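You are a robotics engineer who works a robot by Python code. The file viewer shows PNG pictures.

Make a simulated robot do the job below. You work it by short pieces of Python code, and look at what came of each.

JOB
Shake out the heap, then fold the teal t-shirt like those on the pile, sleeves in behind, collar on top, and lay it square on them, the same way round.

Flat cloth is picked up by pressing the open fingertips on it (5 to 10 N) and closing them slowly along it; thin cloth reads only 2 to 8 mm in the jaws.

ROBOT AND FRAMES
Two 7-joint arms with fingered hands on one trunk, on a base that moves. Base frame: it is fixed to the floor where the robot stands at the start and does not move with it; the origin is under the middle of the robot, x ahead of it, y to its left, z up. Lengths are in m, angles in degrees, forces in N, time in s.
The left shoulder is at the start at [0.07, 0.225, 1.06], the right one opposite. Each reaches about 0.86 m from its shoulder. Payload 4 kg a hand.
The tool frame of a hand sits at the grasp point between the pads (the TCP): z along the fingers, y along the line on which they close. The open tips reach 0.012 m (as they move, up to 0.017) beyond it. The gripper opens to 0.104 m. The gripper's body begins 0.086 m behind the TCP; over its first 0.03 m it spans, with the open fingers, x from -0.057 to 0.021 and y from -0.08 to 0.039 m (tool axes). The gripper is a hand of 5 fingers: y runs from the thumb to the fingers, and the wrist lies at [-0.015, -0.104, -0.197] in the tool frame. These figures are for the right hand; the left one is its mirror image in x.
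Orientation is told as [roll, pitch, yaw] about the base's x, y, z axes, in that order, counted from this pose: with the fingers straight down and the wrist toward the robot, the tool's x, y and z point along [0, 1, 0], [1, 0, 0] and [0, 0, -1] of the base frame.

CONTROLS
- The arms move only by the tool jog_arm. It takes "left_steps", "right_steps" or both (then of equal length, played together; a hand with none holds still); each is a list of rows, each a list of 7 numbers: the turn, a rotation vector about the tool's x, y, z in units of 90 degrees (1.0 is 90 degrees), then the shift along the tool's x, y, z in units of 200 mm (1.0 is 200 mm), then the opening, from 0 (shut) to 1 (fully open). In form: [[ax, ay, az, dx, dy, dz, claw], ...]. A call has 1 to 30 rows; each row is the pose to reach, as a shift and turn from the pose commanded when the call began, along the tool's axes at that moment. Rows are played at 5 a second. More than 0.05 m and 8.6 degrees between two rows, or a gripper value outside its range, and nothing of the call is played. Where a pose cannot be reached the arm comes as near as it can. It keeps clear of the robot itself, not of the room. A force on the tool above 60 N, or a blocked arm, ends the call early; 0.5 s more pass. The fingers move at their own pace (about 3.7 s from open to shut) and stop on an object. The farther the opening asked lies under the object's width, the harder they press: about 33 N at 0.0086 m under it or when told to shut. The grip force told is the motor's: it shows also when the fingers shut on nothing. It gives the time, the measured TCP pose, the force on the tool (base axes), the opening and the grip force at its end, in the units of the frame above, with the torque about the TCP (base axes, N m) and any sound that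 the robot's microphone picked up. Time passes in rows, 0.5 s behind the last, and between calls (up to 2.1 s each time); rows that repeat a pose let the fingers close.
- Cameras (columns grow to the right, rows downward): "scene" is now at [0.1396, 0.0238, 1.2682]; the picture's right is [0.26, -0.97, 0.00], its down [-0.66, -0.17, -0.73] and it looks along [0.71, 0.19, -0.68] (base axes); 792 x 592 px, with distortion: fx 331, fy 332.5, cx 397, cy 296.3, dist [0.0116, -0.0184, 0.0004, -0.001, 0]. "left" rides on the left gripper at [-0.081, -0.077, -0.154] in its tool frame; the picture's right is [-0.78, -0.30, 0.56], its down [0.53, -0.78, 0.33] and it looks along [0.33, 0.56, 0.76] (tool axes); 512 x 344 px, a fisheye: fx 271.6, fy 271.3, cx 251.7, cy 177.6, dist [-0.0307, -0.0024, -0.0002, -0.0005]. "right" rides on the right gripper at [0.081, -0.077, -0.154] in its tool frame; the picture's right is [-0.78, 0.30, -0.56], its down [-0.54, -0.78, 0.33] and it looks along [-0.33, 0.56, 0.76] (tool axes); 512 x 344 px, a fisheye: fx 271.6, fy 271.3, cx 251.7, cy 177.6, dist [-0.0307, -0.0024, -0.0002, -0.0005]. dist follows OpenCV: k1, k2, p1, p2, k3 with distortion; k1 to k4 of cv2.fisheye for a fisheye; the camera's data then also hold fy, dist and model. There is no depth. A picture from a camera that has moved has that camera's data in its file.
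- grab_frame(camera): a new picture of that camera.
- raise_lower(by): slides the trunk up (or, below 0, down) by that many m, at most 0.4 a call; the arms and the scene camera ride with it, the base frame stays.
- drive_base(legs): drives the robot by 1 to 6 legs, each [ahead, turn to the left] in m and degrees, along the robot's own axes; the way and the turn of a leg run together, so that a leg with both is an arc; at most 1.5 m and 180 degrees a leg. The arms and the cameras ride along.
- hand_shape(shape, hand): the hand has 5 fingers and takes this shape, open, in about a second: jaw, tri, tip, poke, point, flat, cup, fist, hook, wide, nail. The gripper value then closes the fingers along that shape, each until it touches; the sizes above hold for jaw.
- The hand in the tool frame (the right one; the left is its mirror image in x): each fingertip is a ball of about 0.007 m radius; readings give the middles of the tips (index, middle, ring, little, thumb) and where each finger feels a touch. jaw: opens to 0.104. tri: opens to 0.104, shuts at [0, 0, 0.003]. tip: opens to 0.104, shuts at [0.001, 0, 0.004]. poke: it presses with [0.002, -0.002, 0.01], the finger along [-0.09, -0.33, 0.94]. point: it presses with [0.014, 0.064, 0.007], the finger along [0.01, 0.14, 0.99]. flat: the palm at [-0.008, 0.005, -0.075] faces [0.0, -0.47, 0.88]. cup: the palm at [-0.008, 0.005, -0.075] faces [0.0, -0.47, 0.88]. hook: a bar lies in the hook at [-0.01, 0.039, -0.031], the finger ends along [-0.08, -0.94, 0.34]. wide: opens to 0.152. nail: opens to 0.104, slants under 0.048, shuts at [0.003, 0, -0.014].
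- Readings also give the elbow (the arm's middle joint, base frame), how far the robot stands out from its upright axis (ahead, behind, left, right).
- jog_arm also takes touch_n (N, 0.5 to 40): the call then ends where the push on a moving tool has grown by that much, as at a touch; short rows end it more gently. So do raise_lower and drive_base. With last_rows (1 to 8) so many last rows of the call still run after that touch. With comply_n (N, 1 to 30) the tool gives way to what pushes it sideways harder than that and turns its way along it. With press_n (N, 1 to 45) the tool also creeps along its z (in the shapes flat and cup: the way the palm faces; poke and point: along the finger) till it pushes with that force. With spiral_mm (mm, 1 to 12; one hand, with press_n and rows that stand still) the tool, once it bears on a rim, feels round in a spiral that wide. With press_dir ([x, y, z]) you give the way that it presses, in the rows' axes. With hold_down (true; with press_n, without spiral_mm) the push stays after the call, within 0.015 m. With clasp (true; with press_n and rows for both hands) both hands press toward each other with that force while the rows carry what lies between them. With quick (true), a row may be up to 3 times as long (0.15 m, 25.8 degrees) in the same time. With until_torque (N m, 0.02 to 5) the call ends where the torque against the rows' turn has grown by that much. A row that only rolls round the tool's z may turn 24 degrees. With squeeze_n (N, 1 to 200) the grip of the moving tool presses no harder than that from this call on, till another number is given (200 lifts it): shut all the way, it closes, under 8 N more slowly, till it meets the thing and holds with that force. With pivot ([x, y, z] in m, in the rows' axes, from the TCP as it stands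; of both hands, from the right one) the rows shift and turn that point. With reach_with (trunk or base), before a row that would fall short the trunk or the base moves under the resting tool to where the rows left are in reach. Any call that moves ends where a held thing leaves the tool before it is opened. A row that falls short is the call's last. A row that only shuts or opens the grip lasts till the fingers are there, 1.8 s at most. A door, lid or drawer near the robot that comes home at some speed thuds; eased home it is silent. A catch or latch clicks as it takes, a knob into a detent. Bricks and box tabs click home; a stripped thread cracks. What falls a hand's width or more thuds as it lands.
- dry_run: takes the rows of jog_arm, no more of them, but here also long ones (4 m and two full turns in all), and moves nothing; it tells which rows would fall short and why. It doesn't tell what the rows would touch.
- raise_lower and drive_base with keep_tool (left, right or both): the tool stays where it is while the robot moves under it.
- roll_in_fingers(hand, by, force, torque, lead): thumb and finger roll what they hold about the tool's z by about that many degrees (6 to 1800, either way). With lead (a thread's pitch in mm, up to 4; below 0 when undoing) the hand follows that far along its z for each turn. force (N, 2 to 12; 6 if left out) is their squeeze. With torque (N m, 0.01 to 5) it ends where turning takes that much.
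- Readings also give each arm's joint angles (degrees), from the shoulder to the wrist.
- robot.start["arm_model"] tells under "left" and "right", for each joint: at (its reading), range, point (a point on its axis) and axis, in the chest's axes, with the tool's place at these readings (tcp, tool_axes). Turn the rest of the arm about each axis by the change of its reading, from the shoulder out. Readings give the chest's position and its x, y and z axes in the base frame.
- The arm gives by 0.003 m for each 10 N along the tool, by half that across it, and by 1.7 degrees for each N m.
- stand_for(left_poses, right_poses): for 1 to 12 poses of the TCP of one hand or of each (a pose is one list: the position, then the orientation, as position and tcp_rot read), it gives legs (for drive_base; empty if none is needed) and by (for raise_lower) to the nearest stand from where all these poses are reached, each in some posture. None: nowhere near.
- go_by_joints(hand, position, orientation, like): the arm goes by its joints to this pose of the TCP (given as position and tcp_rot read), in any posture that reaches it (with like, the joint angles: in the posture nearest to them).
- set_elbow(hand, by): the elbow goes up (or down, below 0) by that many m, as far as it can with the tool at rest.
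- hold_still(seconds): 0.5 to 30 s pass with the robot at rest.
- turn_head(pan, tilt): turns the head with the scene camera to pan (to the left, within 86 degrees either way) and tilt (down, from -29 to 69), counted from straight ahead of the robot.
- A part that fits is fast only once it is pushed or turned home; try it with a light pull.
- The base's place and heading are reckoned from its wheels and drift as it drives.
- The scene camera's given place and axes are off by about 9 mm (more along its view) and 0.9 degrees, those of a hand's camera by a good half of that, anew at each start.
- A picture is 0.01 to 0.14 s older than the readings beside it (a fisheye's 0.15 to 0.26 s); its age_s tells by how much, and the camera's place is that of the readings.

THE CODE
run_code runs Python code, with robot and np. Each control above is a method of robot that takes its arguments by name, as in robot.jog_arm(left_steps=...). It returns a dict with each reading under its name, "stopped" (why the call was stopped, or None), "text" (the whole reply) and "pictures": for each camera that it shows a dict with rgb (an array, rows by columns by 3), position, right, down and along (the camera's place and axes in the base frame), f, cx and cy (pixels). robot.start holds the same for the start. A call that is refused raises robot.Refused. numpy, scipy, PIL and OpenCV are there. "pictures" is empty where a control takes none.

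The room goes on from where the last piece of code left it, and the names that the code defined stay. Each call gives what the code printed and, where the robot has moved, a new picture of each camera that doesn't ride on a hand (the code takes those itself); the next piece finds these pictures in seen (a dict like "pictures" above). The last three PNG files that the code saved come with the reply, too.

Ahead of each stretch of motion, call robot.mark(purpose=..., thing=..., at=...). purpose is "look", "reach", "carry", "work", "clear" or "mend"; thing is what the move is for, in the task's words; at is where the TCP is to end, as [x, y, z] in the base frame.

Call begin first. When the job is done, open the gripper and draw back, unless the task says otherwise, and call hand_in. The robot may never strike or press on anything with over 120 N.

Request:
begin()

```text
The code runs in /workdir/runs/start0.
time: 0.0
left_position: [0.5001, 0.3604, 1.0222]
left_tcp_rot: [0.0, 0.1, 0.1]
left_force: [0.0, 0.0, 0.0]
left_ft_torque: [0.0, 0.0, 0.0]
left_opening: 0.1036
left_gripper_force: 0.1
left_shape: jaw
left_fingertips: [[-0.0055, 0.0584, 0.0033], [0.011, 0.0596, 0.0036], [0.0279, 0.0607, 0.0003], [0.0425, 0.0568, -0.0189], [0.0001, -0.0588, 0.0021]]
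left_joint angles: [70.3, 68.0, -34.3, 111.7, 73.3, -97.6, 33.0]
left_elbow: [0.202, 0.527, 1.03]
right_position: [0.4933, -0.1574, 0.9529]
right_tcp_rot: [0.1, 0.0, -0.1]
right_force: [0.0, 0.0, 0.0]
right_ft_torque: [0.0, 0.0, 0.0]
right_opening: 0.1036
right_gripper_force: 0.0
right_shape: jaw
right_fingertips: [[0.0058, 0.058, 0.0024], [-0.0108, 0.0591, 0.0035], [-0.0283, 0.0588, -0.0007], [-0.0425, 0.0568, -0.019], [-0.0003, -0.0589, 0.0022]]
right_joint angles: [86.9, 47.6, -68.1, 124.2, 63.3, -96.6, 69.9]
right_elbow: [0.306, -0.456, 1.054]
trunk travel left (down, up): [-0.555, 0.385]
robot x, y, heading: [0.0017, -0.0016, -0.2]
stands out: [0.58, 0.27, 0.6, 0.53]
chest position: [0.0002, 0.0001, 1.0596]
chest axes: [[1.0, 0.0, -0.0002], [0.0, 1.0, -0.0001], [0.0002, 0.0001, 1.0]]
head pan, tilt: [14.9, 42.7]
at 0 s; pictures: scene
```

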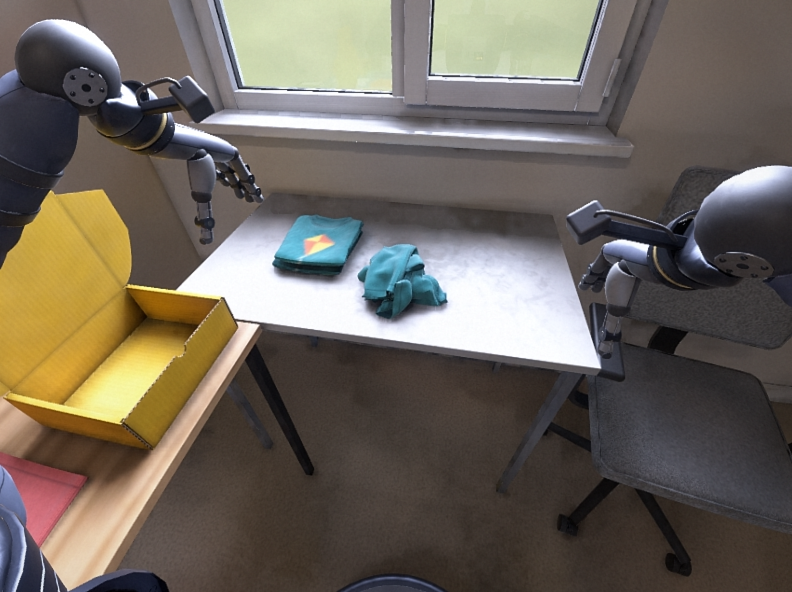

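```python
import numpy as np, cv2, json
from PIL import Image
print(robot.start.keys())
print({k:v for k,v in robot.start.items() if k not in ('pictures','text')})
P={}
for c in ['scene','left','right']:
    r=robot.grab_frame(camera=c)
    p=r['pictures'][c]; P[c]=p
    print(c,{k:(v if k!='rgb' else v.shape) for k,v in p.items()})
Image.fromarray(P['scene']['rgb'][170:390,160:620]).resize((460*3,220*3),Image.LANCZOS).save('s.png')
Image.fromarray(P['left']['rgb']).resize((1024,688),Image.LANCZOS).save('l.png')
Image.fromarray(P['right']['rgb']).resize((1024,688),Image.LANCZOS).save('r.png')
```

```text
dict_keys(['stopped', 'text', 'time', 'left_position', 'left_tcp_rot', 'left_force', 'left_ft_torque', 'left_opening', 'left_gripper_force', 'left_shape', 'left_fingertips', 'left_joint angles', 'left_elbow', 'right_position', 'right_tcp_rot', 'right_force', 'right_ft_torque', 'right_opening', 'right_gripper_force', 'right_shape', 'right_fingertips', 'right_joint angles', 'right_elbow', 'trunk travel left (down, up)', 'robot x, y, heading', 'stands out', 'chest position', 'chest axes', 'head pan, tilt', 'pictures', 'arm_model'])
{'stopped': None, 'time': 0.0, 'left_position': [0.5001, 0.3604, 1.0222], 'left_tcp_rot': [0.0, 0.1, 0.1], 'left_force': [0.0, 0.0, 0.0], 'left_ft_torque': [0.0, 0.0, 0.0], 'left_opening': 0.1036, 'left_gripper_force': 0.1, 'left_shape': 'jaw', 'left_fingertips': [[-0.0055, 0.0584, 0.0033], [0.011, 0.0596, 0.0036], [0.0279, 0.0607, 0.0003], [0.0425, 0.0568, -0.0189], [0.0001, -0.0588, 0.0021]], 'left_joint angles': [70.3, 68.0, -34.3, 111.7, 73.3, -97.6, 33.0], 'left_elbow': [0.202, 0.527, 1.03], 'right_position': [0.4933, -0.1574, 0.9529], 'right_tcp_rot': [0.1, 0.0, -0.1], 'right_force': [0.0, 0.0, 0.0], 'right_ft_torque': [0.0, 0.0, 0.0], 'right_opening':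 0.1036, 'right_gripper_force': 0.0, 'right_shape': 'jaw', 'right_fingertips': [[0.0058, 0.058, 0.0024], [-0.0108, 0.0591, 0.0035], [-0.0283, 0.0588, -0.0007], [-0.0425, 0.0568, -0.019], [-0.0003, -0.0589, 0.0022]], 'right_joint angles': [86.9, 47.6, -68.1, 124.2, 63.3, -96.6, 69.9], 'right_elbow': [0.306, -0.456, 1.054], 'trunk travel left (down, up)': [-0.555, 0.385], 'robot x, y, heading': [0.0017, -0.0016, -0.2], 'stands out': [0.58, 0.27, 0.6, 0.53], 'chest position': [0.0002, 0.0001, 1.0596], 'chest axes': [[1.0, 0.0, -0.0002], [0.0, 1.0, -0.0001], [0.0002, 0.0001, 1.0]], 'head pan, tilt': [14.9, 42.7], 'arm_model': {'left': {'at': [70.3, 67.96, -34.32, 111.7, 73.26, -97.64, 33.04], 'range': [[-66.0, 170.0], [-23.0, 147.0], [-147.0, 147.0], [2.0, 144.0], [-164.0, 164.0], [-115.0, 115.0], [-172.0, 172.0]], 'point': [[0.0698, 0.1549, 0.0001], [0.0698, 0.2249, 0.0001], [0.1048, 0.3167, -0.0124], [0.2019, 0.5266, -0.0296], [0.2722, 0.4887, 0.0326], [0.3955, 0.375, 0.1603], [0.4286, 0.3751, 0.1163]], 'axis': [[0.0, -1.0, -0.0001], [0.3369, -0.0001, 0.9415], [-0.3534, -0.9269, 0.1264], [0.5308, -0.3099, -0.7888], [-0.5851, 0.5393, -0.6056], [-0.4343, -0.8391, -0.3277], [-0.601, -0.001, 0.7992]], 'slides': [False, False, False, False, False, False, False], 'tcp': [0.4998, 0.3602, -0.0371], 'tool_axes': [[-0.0017, 1.0, 0.0], [1.0, 0.0017, -0.001], [-0.001, 0.0, -1.0]]}, 'right': {'at': [86.93, 47.65, -68.06, 124.19, 63.31, -96.58, 69.9], 'range': [[-66.0, 170.0], [-23.0, 147.0], [-147.0, 147.0], [2.0, 144.0], [-164.0, 164.0], [-115.0, 115.0], [-172.0, 172.0]], 'point': [[0.0698, -0.1551, 0.0001], [0.0698, -0.2251, 0.0001], [0.1364, -0.2982, -0.0035], [0.3059, -0.4565, -0.0051], [0.3453, -0.3692, 0.0277], [0.3885, -0.1727, 0.0907], [0.4216, -0.1727, 0.0467]], 'axis': [[0.0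, -1.0, -0.0001], [-0.0534, 0.0001, -0.9986], [0.6727, -0.739, -0.0361], [-0.2262, -0.2518, 0.941], [0.2048, 0.9321, 0.2986], [0.7492, -0.3456, 0.565], [0.6022, 0.0005, -0.7983]], 'slides': [False, False, False, False, False, False, False], 'tcp': [0.493, -0.1575, -0.1065], 'tool_axes': [[0.0014, 1.0, 0.0017], [1.0, -0.0014, 0.0005], [0.0005, 0.0017, -1.0]]}}}
scene {'position': array([0.1396, 0.0238, 1.2682]), 'right': array([ 0.2571, -0.9664,  0.    ]), 'down': array([-0.6556, -0.1745, -0.7347]), 'along': array([ 0.71  ,  0.1889, -0.6784]), 'f': 331.0, 'cx': 397.0, 'cy': 296.3, 'fy': 332.5, 'dist': array([ 0.0116, -0.0184,  0.0004, -0.001 ,  0.    ]), 'model': 'radial', 'age_s': 0.045, 'rgb': (592, 792, 3)}
left {'position': array([0.4233, 0.2785, 1.1766]), 'right': array([-0.2955, -0.7773, -0.5555]), 'down': array([-0.7786,  0.5328, -0.3316]), 'along': array([ 0.5537,  0.3345, -0.7625]), 'f': 271.6, 'cx': 251.7, 'cy': 177.6, 'fy': 271.3, 'dist': array([-0.0307, -0.0024, -0.0002, -0.0005]), 'model': 'fisheye', 'age_s': 0.192, 'rgb': (344, 512, 3)}
right {'position': array([ 0.4168, -0.0763,  1.1074]), 'right': array([ 0.2956, -0.7766,  0.5563]), 'down': array([-0.7774, -0.534 , -0.3323]), 'along': array([ 0.5552, -0.3341, -0.7616]), 'f': 271.6, 'cx': 251.7, 'cy': 177.6, 'fy': 271.3, 'dist': array([-0.0307, -0.0024, -0.0002, -0.0005]), 'model': 'fisheye', 'age_s': 0.19, 'rgb': (344, 512, 3)}
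at 0 s; pictures: s.png, l.png, r.png
```

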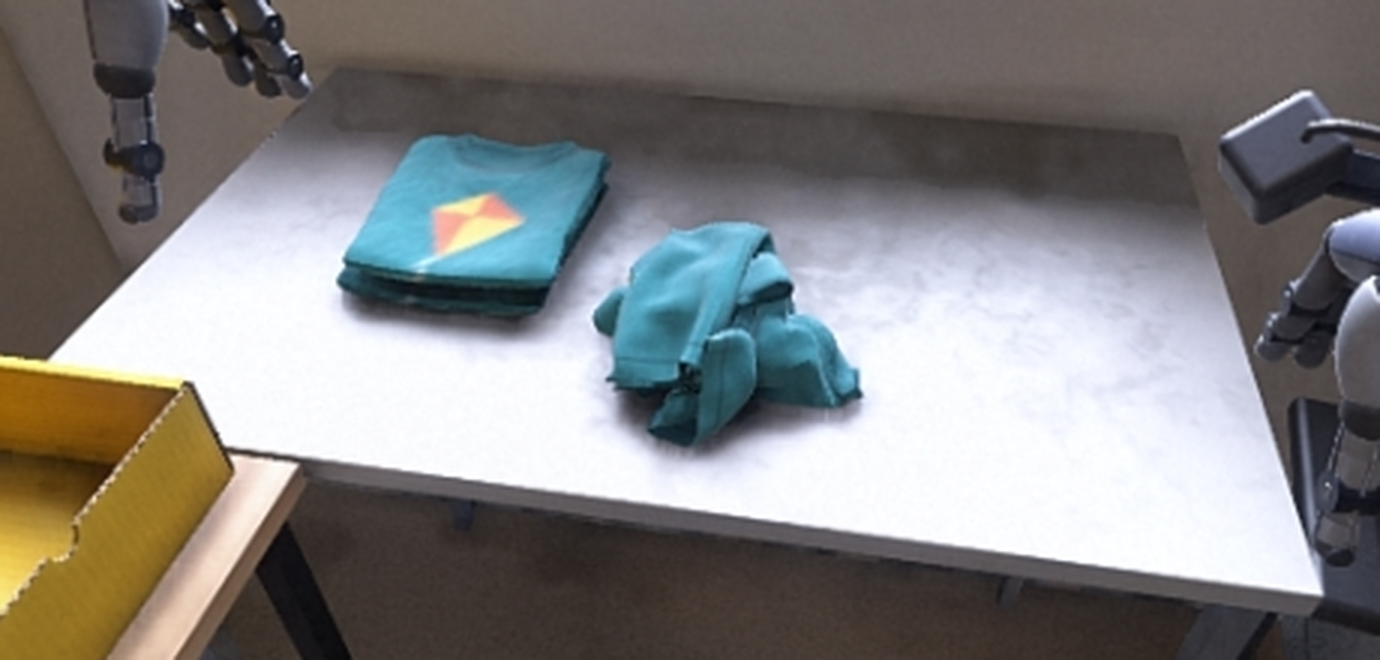

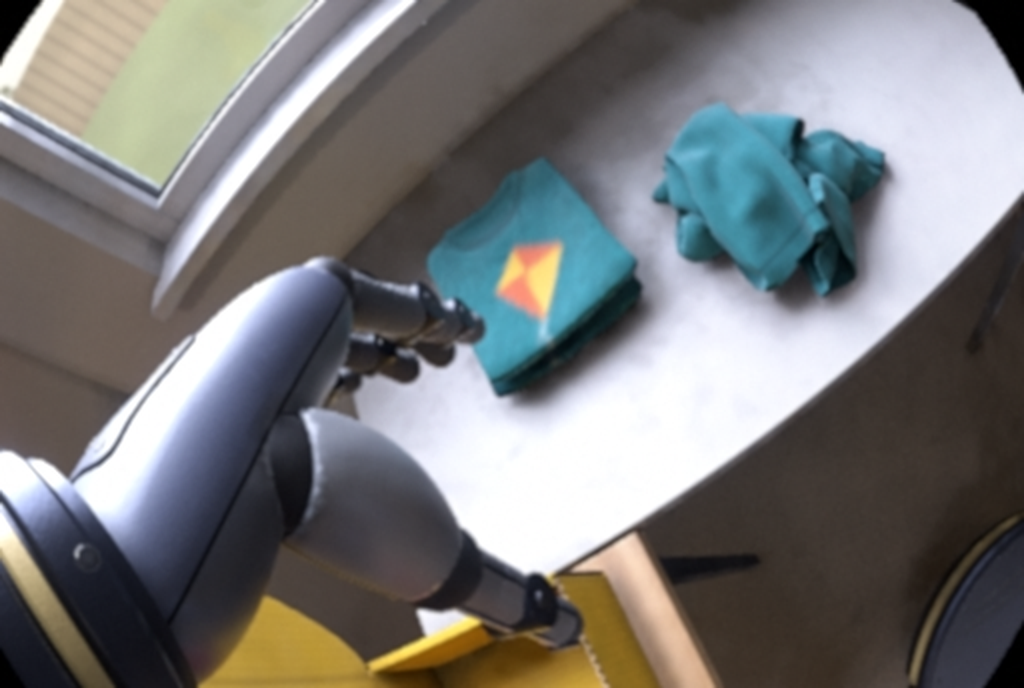

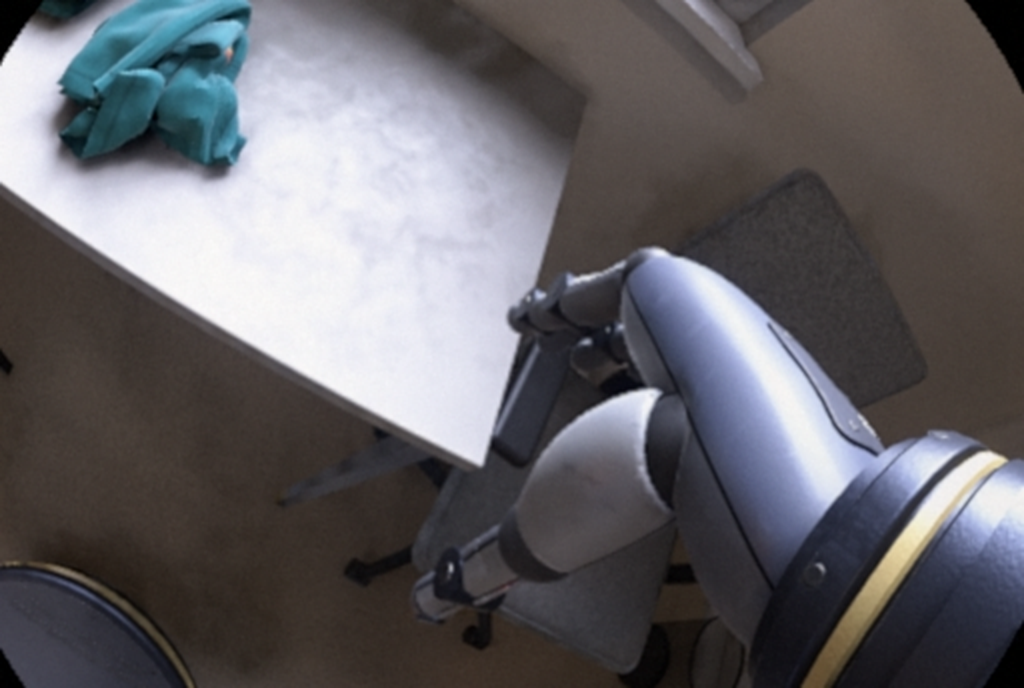

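```python
def ray(p,uv):
    K=np.array([[p['f'],0,p['cx']],[0,p['fy'],p['cy']],[0,0,1.]])
    uv=np.array(uv,float).reshape(-1,1,2)
    if p['model']=='fisheye': n=cv2.fisheye.undistortPoints(uv,K,np.array(p['dist'],float).reshape(4,1))
    else: n=cv2.undistortPoints(uv,K,np.array(p['dist'],float))
    n=n.reshape(-1,2)
    d=n[:,:1]*p['right']+n[:,1:]*p['down']+p['along']
    d/=np.linalg.norm(d,axis=1,keepdims=True)
    return d[0] if len(d)==1 else d
def proj(p,X):
    X=np.array(X,float).reshape(-1,3)-p['position']
    x,y,z=X@p['right'],X@p['down'],X@p['along']
    k=p['dist']
    if p['model']=='fisheye':
        r=np.hypot(x,y); th=np.arctan2(r,z)
        td=th*(1+k[0]*th**2+k[1]*th**4+k[2]*th**6+k[3]*th**8)
        a=td*x/np.maximum(r,1e-9); b=td*y/np.maximum(r,1e-9)
    else:
        z=np.maximum(z,1e-3)
        x=x/z;y=y/z;r2=np.minimum(x*x+y*y,3.5)
        s=1+k[0]*r2+k[1]*r2**2+k[4]*r2**3
        a=x*s+2*k[2]*x*y+k[3]*(r2+2*x*x); b=y*s+k[2]*(r2+2*y*y)+2*k[3]*x*y
    return np.c_[p['f']*a+p['cx'],p['fy']*b+p['cy']]
def onz(p,uv,z):
    d=ray(p,uv); t=(z-p['position'][2])/d[...,2]
    return p['position']+d*np.array(t)[...,None]
def tri(*obs):
    A=np.zeros((3,3));b=np.zeros(3)
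    for p,uv in obs:
        d=ray(p,uv);M=np.eye(3)-np.outer(d,d);A+=M;b+=M@p['position']
    X=np.linalg.solve(A,b)
    err=[np.linalg.norm(np.cross(X-p['position'],ray(p,uv))) for p,uv in obs]
    return X.round(4),np.round(err,4)
S=P['scene'];L=P['left'];R=P['right']
def s3(u,v): return (160+(u+.5)/3-.5,170+(v+.5)/3-.5)
def h2(u,v): return ((u+.5)/2-.5,(v+.5)/2-.5)
print('table near right',tri((S,s3(1319,596)),(R,h2(484,463))))
print('table far right',tri((S,s3(1179,134)),(R,h2(588,97))))
print('kite top',tri((S,s3(489,193)),(L,h2(516,245))))
print('kite right',tri((S,s3(526,220)),(L,h2(563,240))))
print('kite left',tri((S,s3(430,210)),(L,h2(496,291))))
print('kite bottom',tri((S,s3(437,257)),(L,h2(546,320))))
print('pile far right',tri((S,s3(609,154)),(L,h2(543,158))))
print('pile near right',tri((S,s3(553,280)),(L,h2(637,263))))
print('pile near left',tri((S,s3(343,259)),(L,h2(492,380))))
print('heap right tip',tri((S,s3(861,395)),(L,h2(885,165)),(R,h2(233,164))))
print('heap left tip',tri((S,s3(608,379)),(L,h2(768,291)),(R,h2(60,82))))
print('heap near tip',tri((S,s3(693,445)),(L,h2(825,295)),(R,h2(80,158))))
```

```text
table near right (array([ 0.5704, -0.2384,  0.7712]), array([0.0011, 0.0011]))
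table far right (array([ 1.3779, -0.2531,  0.6447]), array([0.0029, 0.0029]))
kite top (array([0.7727, 0.381 , 0.8272]), array([0.0008, 0.0008]))
kite right (array([0.7498, 0.3406, 0.8216]), array([0.0005, 0.0005]))
kite left (array([0.7425, 0.4184, 0.8242]), array([0.0019, 0.0019]))
kite bottom (array([0.6873, 0.387 , 0.8209]), array([0.0002, 0.0002]))
pile far right (array([0.8726, 0.3154, 0.8136]), array([0.0031, 0.0031]))
pile near right (array([0.6906, 0.2962, 0.8127]), array([0.0018, 0.0018]))
pile near left (array([0.6658, 0.4532, 0.8221]), array([0.0011, 0.0011]))
heap right tip (array([0.6629, 0.0484, 0.7723]), array([0.0073, 0.0075, 0.0063]))
heap left tip (array([0.6214, 0.2216, 0.7865]), array([0.0078, 0.0068, 0.0073]))
heap near tip (array([0.6084, 0.1677, 0.7429]), array([0.0083, 0.008 , 0.0019]))
at 0 s; pictures: none, as the robot has not moved
```

```python
def ortho(p,z,xr=(0.45,1.15),yr=(-0.35,0.75),res=0.001,grid=0.05,lab=True):
    xs=np.arange(xr[1],xr[0],-res); ys=np.arange(yr[1],yr[0],-res)
    Y,X=np.meshgrid(ys,xs)
    uv=proj(p,np.c_[X.ravel(),Y.ravel(),np.full(X.size,z)]).astype(np.float32)
    im=cv2.remap(np.ascontiguousarray(p['rgb']),uv[:,0].reshape(X.shape),uv[:,1].reshape(X.shape),cv2.INTER_CUBIC)
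    if grid:
        ov=im.copy()
        for x in np.arange(np.ceil(xr[0]/grid)*grid,xr[1],grid):
            r=int(round((xr[1]-x)/res)); cv2.line(ov,(0,r),(im.shape[1],r),(255,0,0),1)
        for y in np.arange(np.ceil(yr[0]/grid)*grid,yr[1],grid):
            c=int(round((yr[1]-y)/res)); cv2.line(ov,(c,0),(c,im.shape[0]),(255,0,0),1)
        im=cv2.addWeighted(ov,0.25,im,0.75,0)
        for x in np.arange(np.ceil(xr[0]/grid)*grid,xr[1],grid):
            r=int(round((xr[1]-x)/res)); cv2.putText(im,'%.2f'%x,(2,r-2),cv2.FONT_HERSHEY_SIMPLEX,0.4,(255,255,0),1)
        for y in np.arange(np.ceil(yr[0]/grid)*grid,yr[1],grid):
            c=int(round((yr[1]-y)/res)); cv2.putText(im,'%.2f'%y,(c+2,12),cv2.FONT_HERSHEY_SIMPLEX,0.4,(255,255,0),1)
    return im
def save(im,n): Image.fromarray(im).save(n)
for c in P: save(ortho(P[c],0.77),'o_%s.png'%c)
```

```text
at 0 s; pictures: o_scene.png, o_left.png, o_right.png
```

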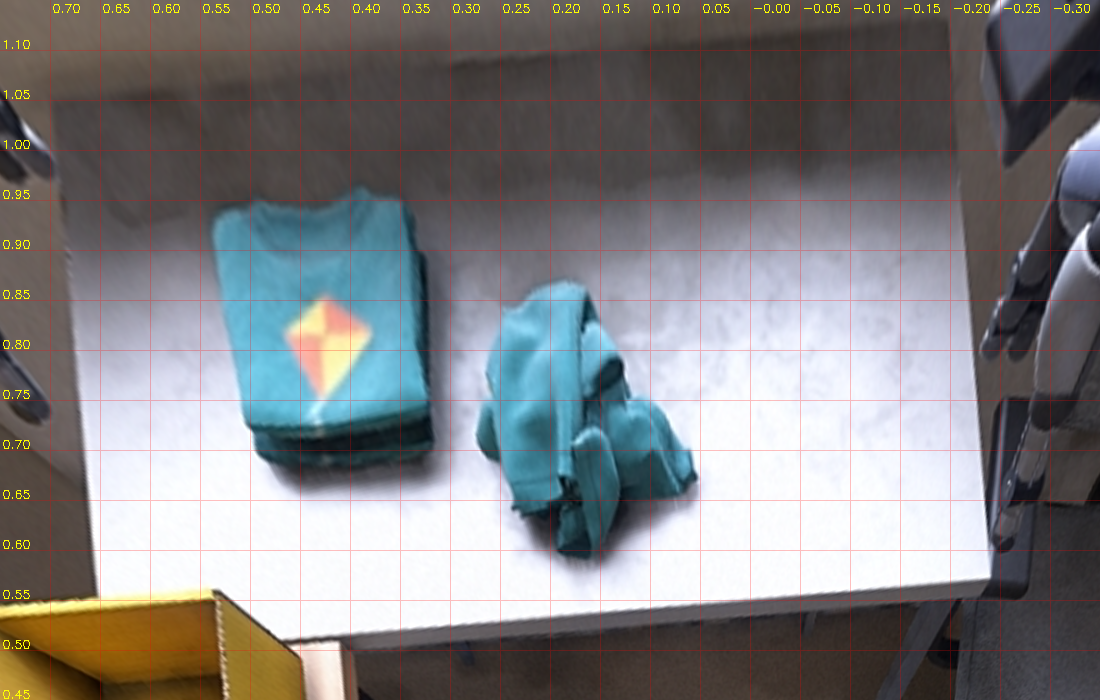

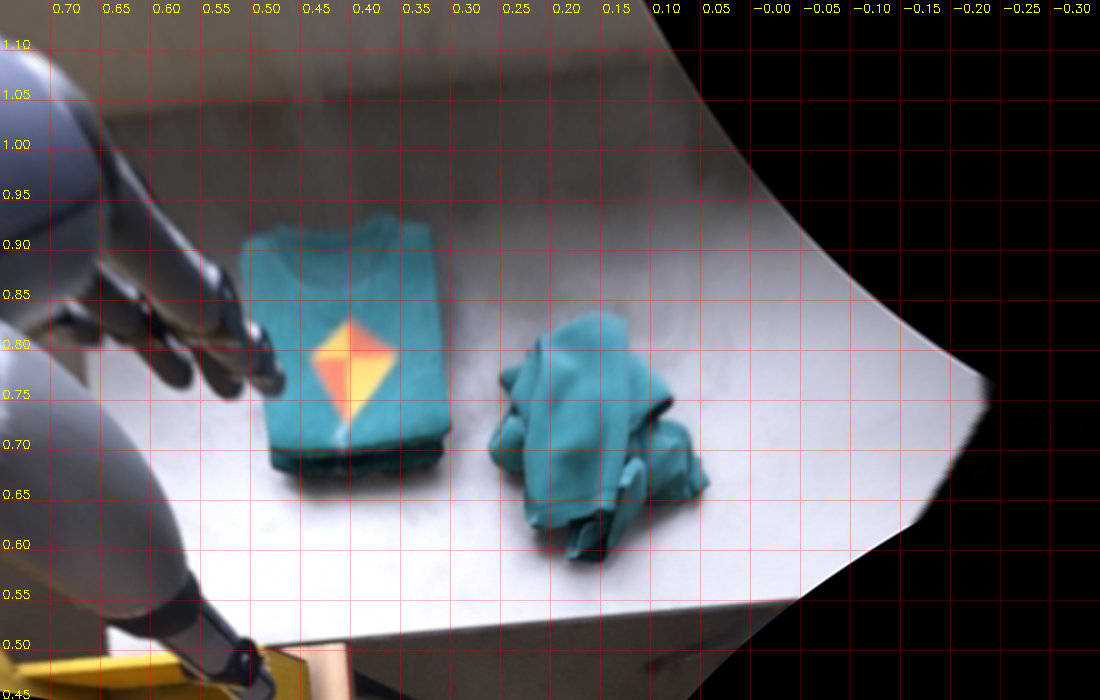

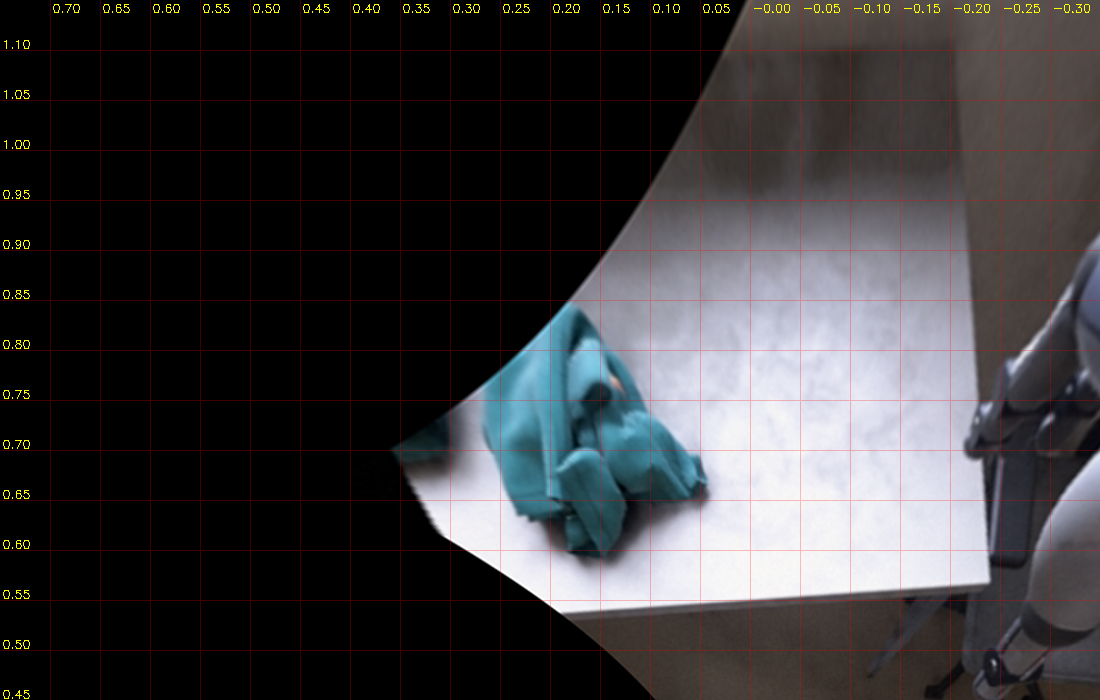

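```python
def grab(c,n=1):
    ps=[robot.grab_frame(camera=c)['pictures'][c] for i in range(n)]
    p=dict(ps[-1]); p['rgb']=np.mean([q['rgb'].astype(float) for q in ps],axis=0).round().astype(np.uint8)
    return p
def zoom(p,box,k=None,gamma=0.8,ticks=True,W=1100):
    u0,v0,u1,v1=box
    if k is None: k=max(1,int(W/max(u1-u0,(v1-v0)*1.2)))
    im=p['rgb'][v0:v1,u0:u1]
    im=np.array(Image.fromarray(im).resize(((u1-u0)*k,(v1-v0)*k),Image.LANCZOS)).astype(float)
    im=(255*(im/255)**gamma).clip(0,255).astype(np.uint8).copy()
    if ticks:
        st=10 if k>=5 else (20 if k>=3 else 50)
        for u in range((u0//st+1)*st,u1,st):
            c=int((u-u0+.5)*k); cv2.line(im,(c,0),(c,8),(255,0,0),1); cv2.putText(im,str(u),(c-12,20),cv2.FONT_HERSHEY_SIMPLEX,0.4,(255,0,0),1)
        for v in range((v0//st+1)*st,v1,st):
            r=int((v-v0+.5)*k); cv2.line(im,(0,r),(8,r),(255,0,0),1); cv2.putText(im,str(v),(10,r+4),cv2.FONT_HERSHEY_SIMPLEX,0.4,(255,0,0),1)
    return im
S=grab('scene',6);L=grab('left',6);R=grab('right',6)
P0=dict(scene=S,left=L,right=R)
save(zoom(S,(345,230,460,330)),'s.png');save(zoom(L,(315,40,455,160)),'l.png');save(zoom(R,(15,0,140,100)),'r.png')
print('box corner',tri((S,s3(187,383)),(L,h2(606,574))))
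print('wood corner',tri((S,s3(300,464)),(L,h2(636,532))))
print('box far left',tri((S,(127,286)),(L,h2(370,664))))
for uv in [(103,190),(50,193),(130,250)]:
    d=ray(S,uv); print(uv,[ (S['position']+d*(y-S['position'][1])/d[1]).round(3) for y in (0.55,0.65,0.75)])
```

```text
box corner (array([0.4606, 0.4001, 0.8923]), array([0.0097, 0.0097]))
wood corner (array([0.5038, 0.4034, 0.7776]), array([0.0011, 0.0011]))
box far left (array([0.4704, 0.6428, 0.8517]), array([0.0027, 0.0027]))
(103, 190) [array([0.469, 0.55 , 1.057]), array([0.532, 0.65 , 1.017]), array([0.594, 0.75 , 0.977])]
(50, 193) [array([0.407, 0.55 , 1.083]), array([0.458, 0.65 , 1.047]), array([0.509, 0.75 , 1.012])]
(130, 250) [array([0.455, 0.55 , 0.962]), array([0.515, 0.65 , 0.904]), array([0.575, 0.75 , 0.846])]
at 0 s; pictures: s.png, l.png, r.png
```

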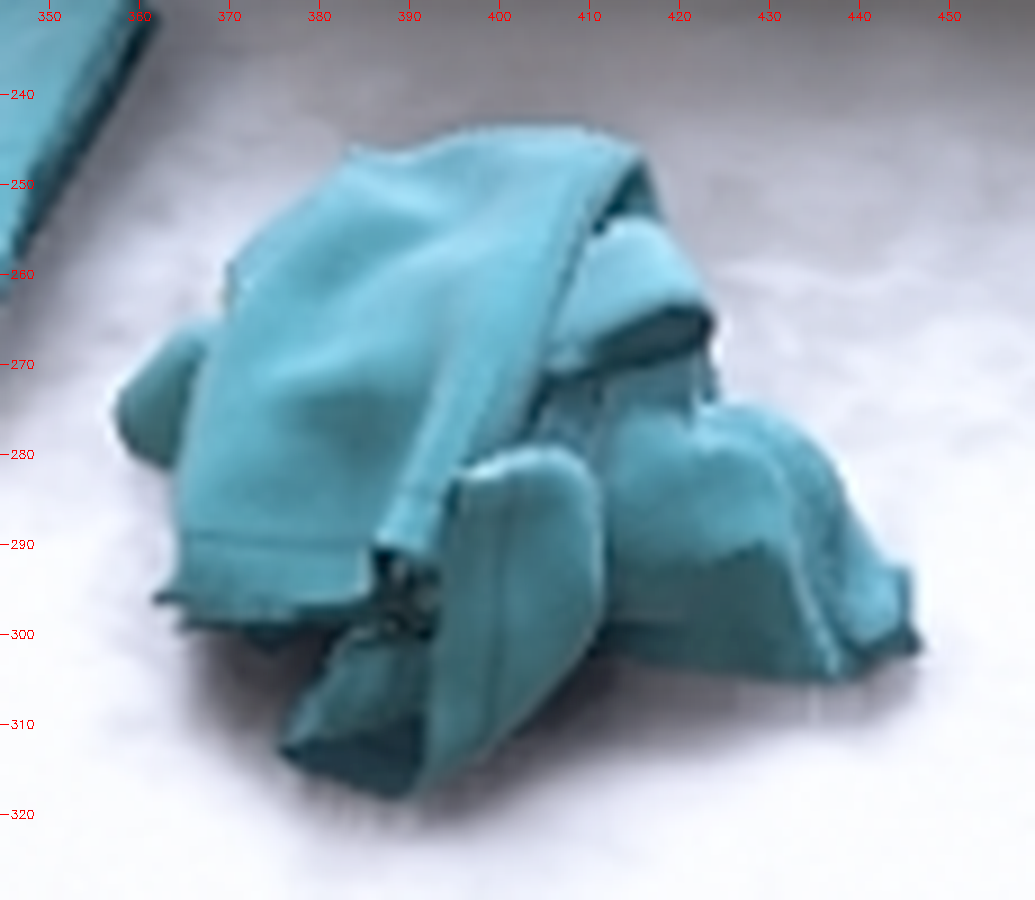

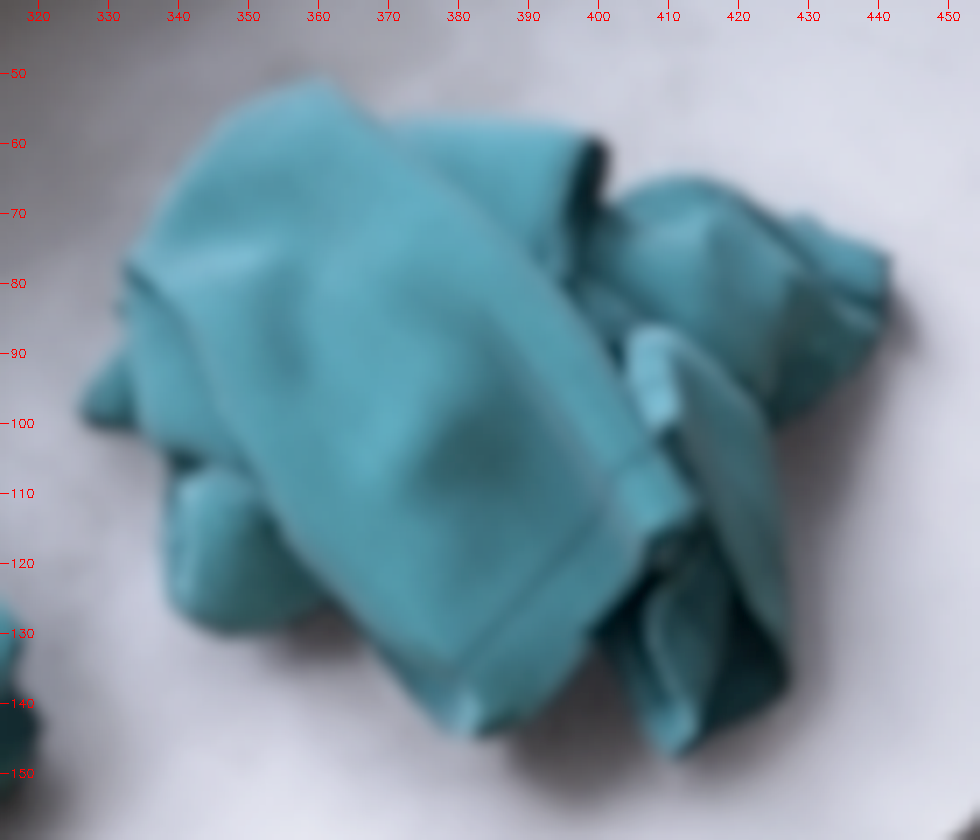

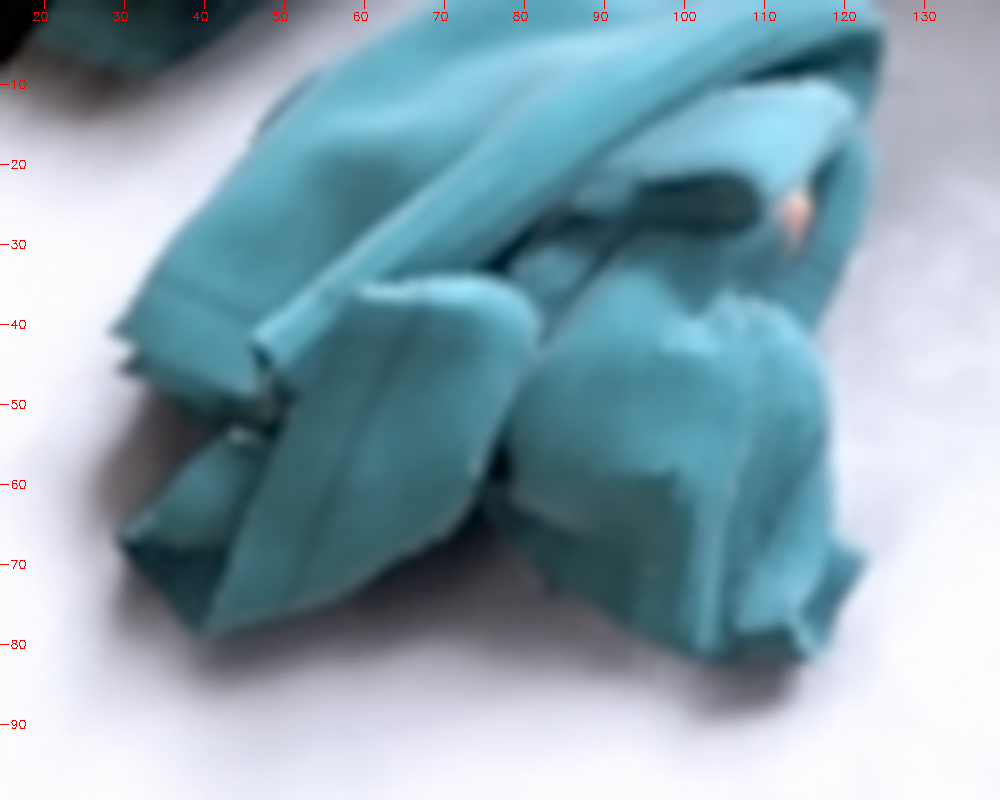

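```python
from scipy.spatial.transform import Rotation as Rot, Slerp
from scipy.optimize import least_squares
R0=np.array([[0,1,0],[1,0,0],[0,0,-1.]]).T
def Rm(rpy): return Rot.from_euler('xyz',rpy,degrees=True).as_matrix()@R0
def rpy(M): return Rot.from_matrix(M@R0.T).as_euler('xyz',degrees=True)
ST={'r':robot.start}
def show(r,keys=('position','tcp_rot','force','opening','gripper_force','joint angles','elbow')):
    ST['r']=r
    print('t',r['time'],'stopped:',r['stopped'],'base',r.get('robot x, y, heading'),'chest',r.get('chest position'))
    for h in ('left','right'):
        print(' ',h,*[f"{k}={r.get(h+'_'+k)}" for k in keys])
    for k in r:
        if 'touch' in k or 'sound' in k or 'heard' in k: print(' ',k,r[k])
AM=robot.start['arm_model']
def fk(h,q):
    m=AM[h]; Rr=np.eye(3); t=np.zeros(3); pts=[]
    for i in range(7):
        p=np.array(m['point'][i]); a=np.array(m['axis'][i]); a=a/np.linalg.norm(a)
        pts.append(Rr@p+t)
        Ri=Rot.from_rotvec(a*np.radians(q[i]-m['at'][i])).as_matrix()
        t=t+Rr@(p-Ri@p); Rr=Rr@Ri
    return Rr@np.array(m['tcp'])+t, Rr@np.array(m['tool_axes']).T, np.array(pts)
def ik(h,pos,M,chest,head=0,q0=None):
    Rc=Rot.from_euler('z',head,degrees=True).as_matrix()
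    p=Rc.T@(np.array(pos)-chest); Mc=Rc.T@M
    rg=np.array(AM[h]['range']); lo=rg[:,0]+3; hi=rg[:,1]-3
    q0=np.clip(AM[h]['at'] if q0 is None else q0,lo+.1,hi-.1)
    def f(q):
        a,B,_=fk(h,q)
        return np.r_[(a-p)*1000,Rot.from_matrix(B@Mc.T).as_rotvec()*200,(q-q0)*0.01]
    s=least_squares(f,q0,bounds=(lo,hi),max_nfev=60)
    a,B,pts=fk(h,s.x)
    return s.x.round(0),round(np.linalg.norm(a-p),4),round(np.degrees(np.linalg.norm(Rot.from_matrix(B@Mc.T).as_rotvec())),1),(Rc@pts[3]+chest).round(3)
for n,uv,z in [('base front',(392,575),0.3),('base front',(392,575),0.2),('chair wheel',(567,528),0.03),('chair wheel2',(678,566),0.03),('table leg',(503,493),0),('table leg L',(268,447),0),('wood leg',(309,473),0),('seat',(592,465),0.48),('seat',(600,350),0.48),('wood edge',(100,585),0.775),('back leg',(313,347),0),('back leg',(497,368),0)]:
    print(n,onz(S,uv,z).round(3))
ch=np.array([0.24,0,1.21])
for h,pos,o in [('right',(0.6,-0.1,0.77),(0,0,0)),('right',(0.98,-0.1,0.77),(0,0,0)),('right',(0.95,0.15,0.77),(0,0,45)),('left',(0.62,0.22,0.8),(0,0,0)),('left',(0.62,0.15,1.3),(0,0,0)),('left',(0.7,0.15,1.3),(0,-45,0)),('left',(0.7,0.15,1.3),(0,-70,0)),('left',(0.7,0.15,1.3),(0,-70,-30)),('left',(0.6,0.15,0.77),(0,0,-90)),('left',(0.9,0.15,0.77),(0,0,-90)),('left',(0.65,0.25,0.77),(0,0,60))]:
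    print(h,pos,o,ik(h,pos,Rm(o),ch))
```

```text
base front [0.257 0.066 0.3  ]
base front [0.269 0.07  0.2  ]
chair wheel [ 0.54  -0.424  0.03 ]
chair wheel2 [ 0.515 -0.742  0.03 ]
table leg [ 0.602 -0.231  0.   ]
table leg L [0.534 0.633 0.   ]
wood leg [0.489 0.442 0.   ]
seat [ 0.536 -0.328  0.48 ]
seat [ 0.893 -0.403  0.48 ]
wood edge [0.098 0.365 0.775]
back leg [1.014 0.677 0.   ]
back leg [ 1.119 -0.189  0.   ]
right (0.6, -0.1, 0.77) (0, 0, 0) (array([  46.,   40., -100.,  126.,    3.,  -86.,   97.]), np.float64(0.0), np.float64(0.0), array([ 0.501, -0.42 ,  1.024]))
right (0.98, -0.1, 0.77) (0, 0, 0) (array([ 65.,   6., -84.,  33.,  47., -41.,  44.]), np.float64(0.0), np.float64(0.0), array([ 0.61 , -0.238,  1.072]))
right (0.95, 0.15, 0.77) (0, 0, 45) (array([ 65., -20., -90.,  10.,  89., -27., -20.]), np.float64(0.0328), np.float64(6.3), array([ 0.586, -0.093,  1.084]))
left (0.62, 0.22, 0.8) (0, 0, 0) (array([ 17.,  61., -59., 132.,   8., -70.,  73.]), np.float64(0.0), np.float64(0.0), array([0.37 , 0.505, 1.045]))
left (0.62, 0.15, 1.3) (0, 0, 0) (array([ 122.,   43.,  -63.,  119.,   98., -112.,   77.]), np.float64(0.0), np.float64(0.0), array([0.519, 0.439, 1.351]))
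left (0.7, 0.15, 1.3) (0, -45, 0) (array([  92.,   40.,  -47.,  141.,   38., -112.,   67.]), np.float64(0.0047), np.float64(1.3), array([0.57 , 0.428, 1.232]))
left (0.7, 0.15, 1.3) (0, -70, 0) (array([  80.,   31.,  -55.,  141.,   -5., -110.,   58.]), np.float64(0.0471), np.float64(8.9), array([0.598, 0.383, 1.17 ]))
left (0.7, 0.15, 1.3) (0, -70, -30) (array([ 59.,  78., -39., 141.,  12., -27.,  82.]), np.float64(0.018), np.float64(4.7), array([0.389, 0.545, 1.181]))
left (0.6, 0.15, 0.77) (0, 0, -90) (array([ 26.,  54., -58., 112.,  78., -54., -50.]), np.float64(0.0), np.float64(0.0), array([0.412, 0.482, 1.028]))
left (0.9, 0.15, 0.77) (0, 0, -90) (array([  66.,    6.,  -63.,    7.,  101.,  -72., -102.]), np.float64(0.0053), np.float64(1.6), array([0.616, 0.24 , 1.086]))
left (0.65, 0.25, 0.77) (0, 0, 60) (array([  24.,   42.,  -60.,  116.,    8., -109.,  116.]), np.float64(0.0), np.float64(0.0), array([0.424, 0.433, 0.98 ]))
at 0 s; pictures: none, as the robot has not moved
```

```python
robot.mark(purpose='reach',thing='heap (teal t-shirt)',at=[0.73,0.36,1.17])
r=robot.raise_lower(by=0.15); show(r)
r=robot.drive_base(legs=[[0.23,0]]); show(r)
r=robot.turn_head(pan=10,tilt=56); show(r)
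S=grab('scene',4);L=grab('left',4);R=grab('right',4)
P1=dict(scene=S,left=L,right=R)
save(zoom(L,(0,0,512,344),2),'l.png');save(zoom(R,(0,0,512,344),2),'r.png')
print(S['position'])
```

```text
t 2.5 stopped: None base [0.0017, -0.0016, -0.2] chest [0.0003, 0.0001, 1.2098]
  left position=[0.5006, 0.3603, 1.1712] tcp_rot=[0.0, 0.2, 0.1] force=[0.3, -1.1, -0.1] opening=0.1036 gripper_force=0.1 joint angles=[70.4, 68.1, -34.7, 111.7, 73.3, -97.4, 33.1] elbow=[0.202, 0.527, 1.181]
  right position=[0.4935, -0.1569, 1.1021] tcp_rot=[0.1, 0.0, -0.1] force=[1.4, -1.0, 2.0] opening=0.1036 gripper_force=0.0 joint angles=[86.8, 47.6, -68.1, 124.2, 63.2, -96.5, 70.0] elbow=[0.306, -0.456, 1.204]
t 4.6 stopped: None base [0.2378, -0.0022, 0.3] chest [0.2367, 0.0007, 1.2098]
  left position=[0.7349, 0.3629, 1.1714] tcp_rot=[0.0, 0.2, 0.3] force=[-0.6, -0.9, -0.3] opening=0.1036 gripper_force=0.0 joint angles=[70.5, 68.1, -34.6, 111.8, 73.4, -97.4, 33.1] elbow=[0.434, 0.528, 1.181]
  right position=[0.7304, -0.1543, 1.1022] tcp_rot=[0.1, 0.1, 0.2] force=[1.8, 0.3, -0.9] opening=0.1036 gripper_force=0.0 joint angles=[86.9, 47.6, -68.1, 124.2, 63.3, -96.6, 69.9] elbow=[0.543, -0.454, 1.204]
t 5.8 stopped: None base [0.2378, -0.0022, 0.3] chest [0.2354, 0.0007, 1.2098]
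  left position=[0.7337, 0.3629, 1.1721] tcp_rot=[0.0, 0.1, 0.3] force=[-0.1, -0.4, -0.4] opening=0.1036 gripper_force=0.0 joint angles=[70.5, 68.1, -34.6, 111.8, 73.4, -97.5, 33.1] elbow=[0.434, 0.528, 1.181]
  right position=[0.7292, -0.1544, 1.1029] tcp_rot=[0.1, 0.0, 0.2] force=[1.6, 0.0, -0.4] opening=0.1036 gripper_force=0.1 joint angles=[86.9, 47.6, -68.1, 124.2, 63.3, -96.6, 69.9] elbow=[0.543, -0.454, 1.205]
[0.3625 0.0147 1.3985]
at 6 s; pictures: scene, l.png, r.png
```

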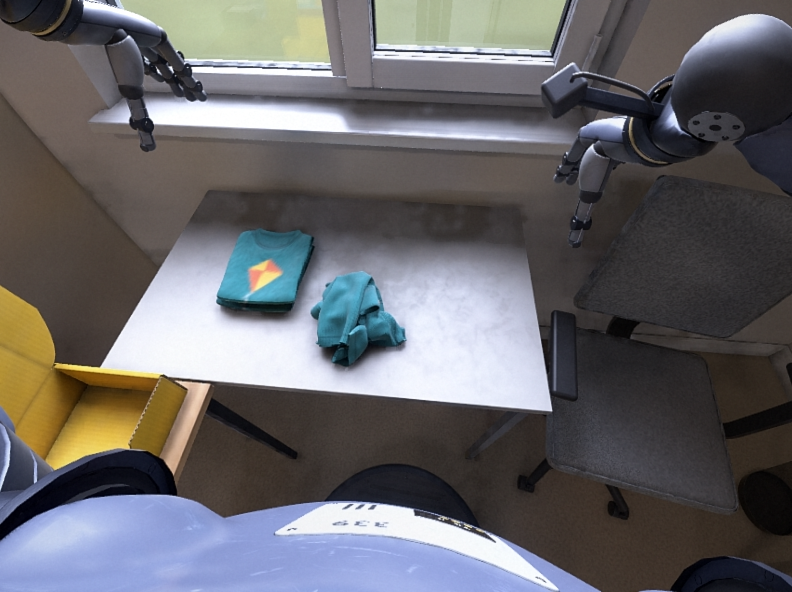

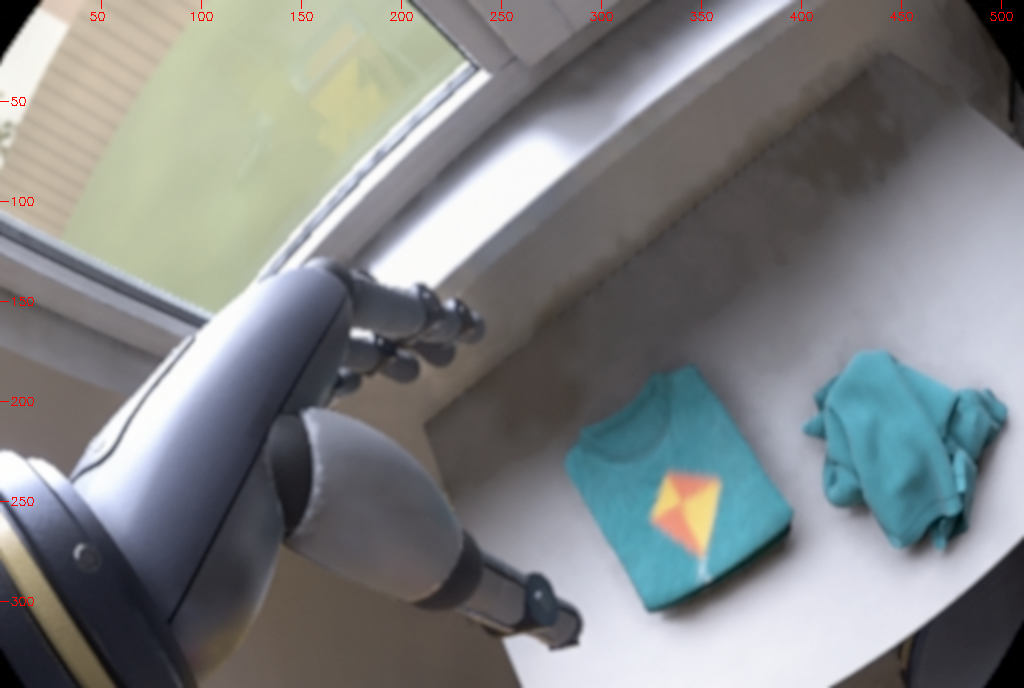

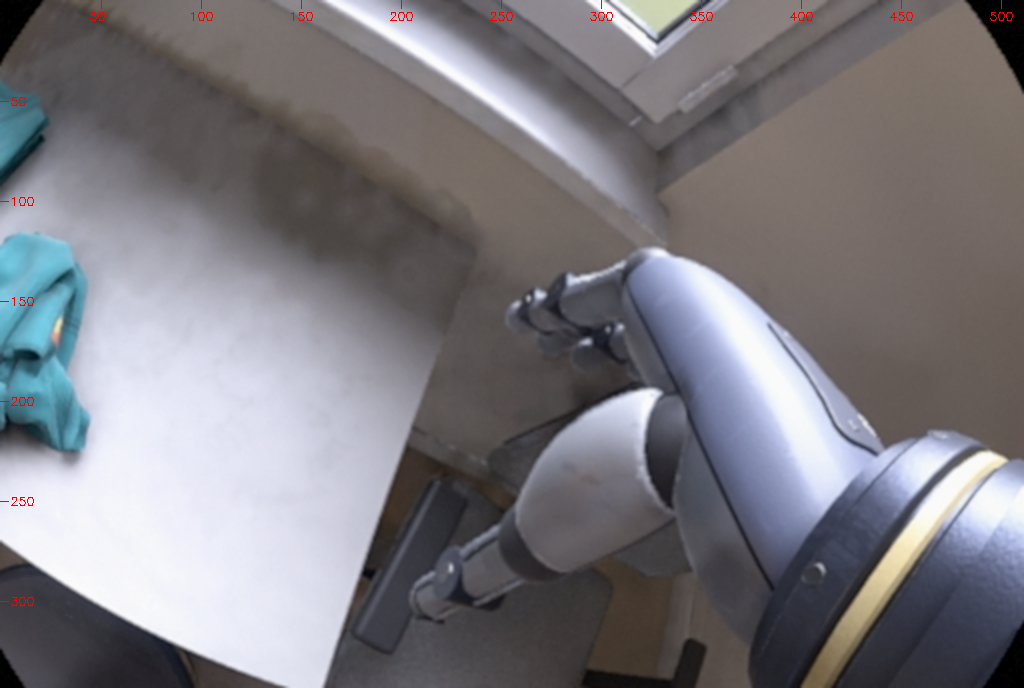

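```python
S0=P0['scene']
print('sill left',tri((S,(90,121)),(S0,(190,126))))
print('table near right',tri((S,(551,411)),(S0,s3(1319,596)),(P0['right'],h2(484,463))))
print('table far right',tri((S,(520,207)),(S0,s3(1179,134)),(R,h2(478,250))))
print('table far left',tri((S,(208,190)),(S0,s3(337,68)),(L,h2(424,427))))
print('kite right',tri((S,(283,271)),(L,h2(721,479)),(P0['left'],h2(563,240))))
print('kite top',tri((L,h2(669,470)),(P0['left'],h2(516,245))))
print('kite left',tri((L,h2(649,517)),(P0['left'],h2(496,291))))
# sill front edge: line matching
for z in (0.9,0.95,1.0,1.05): print(z,onz(S,(300,137),z).round(3),onz(S0,(400,137),z).round(3))
save(zoom(S,(300,260,415,375)),'s.png');save(zoom(L,(395,165,512,285)),'l.png')
save(ortho(L,0.82,xr=(0.6,0.95),yr=(0.22,0.56),res=0.0004,grid=0.02),'o.png')
```

```text
sill left (array([1.0372, 0.9176, 0.9618]), array([0.0001, 0.0001]))
table near right (array([ 0.5792, -0.2431,  0.7599]), array([0.0035, 0.0005, 0.004 ]))
table far right (array([ 1.115 , -0.1948,  0.781 ]), array([0.0057, 0.0014, 0.0048]))
table far left (array([1.0284, 0.6789, 0.7826]), array([0.0045, 0.0041, 0.0039]))
kite right (array([0.7675, 0.3443, 0.8109]), array([0.0066, 0.0019, 0.0063]))
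kite top (array([0.8071, 0.3894, 0.7939]), array([0.0009, 0.0009]))
kite left (array([0.7729, 0.429 , 0.793 ]), array([0.0009, 0.0009]))
0.9 [1.152 0.42  0.9  ] [1.296 0.321 0.9  ]
0.95 [1.073 0.379 0.95 ] [1.139 0.28  0.95 ]
1.0 [0.993 0.338 1.   ] [0.982 0.24  1.   ]
1.05 [0.914 0.298 1.05 ] [0.825 0.2   1.05 ]
at 6 s; pictures: s.png, l.png, o.png
```

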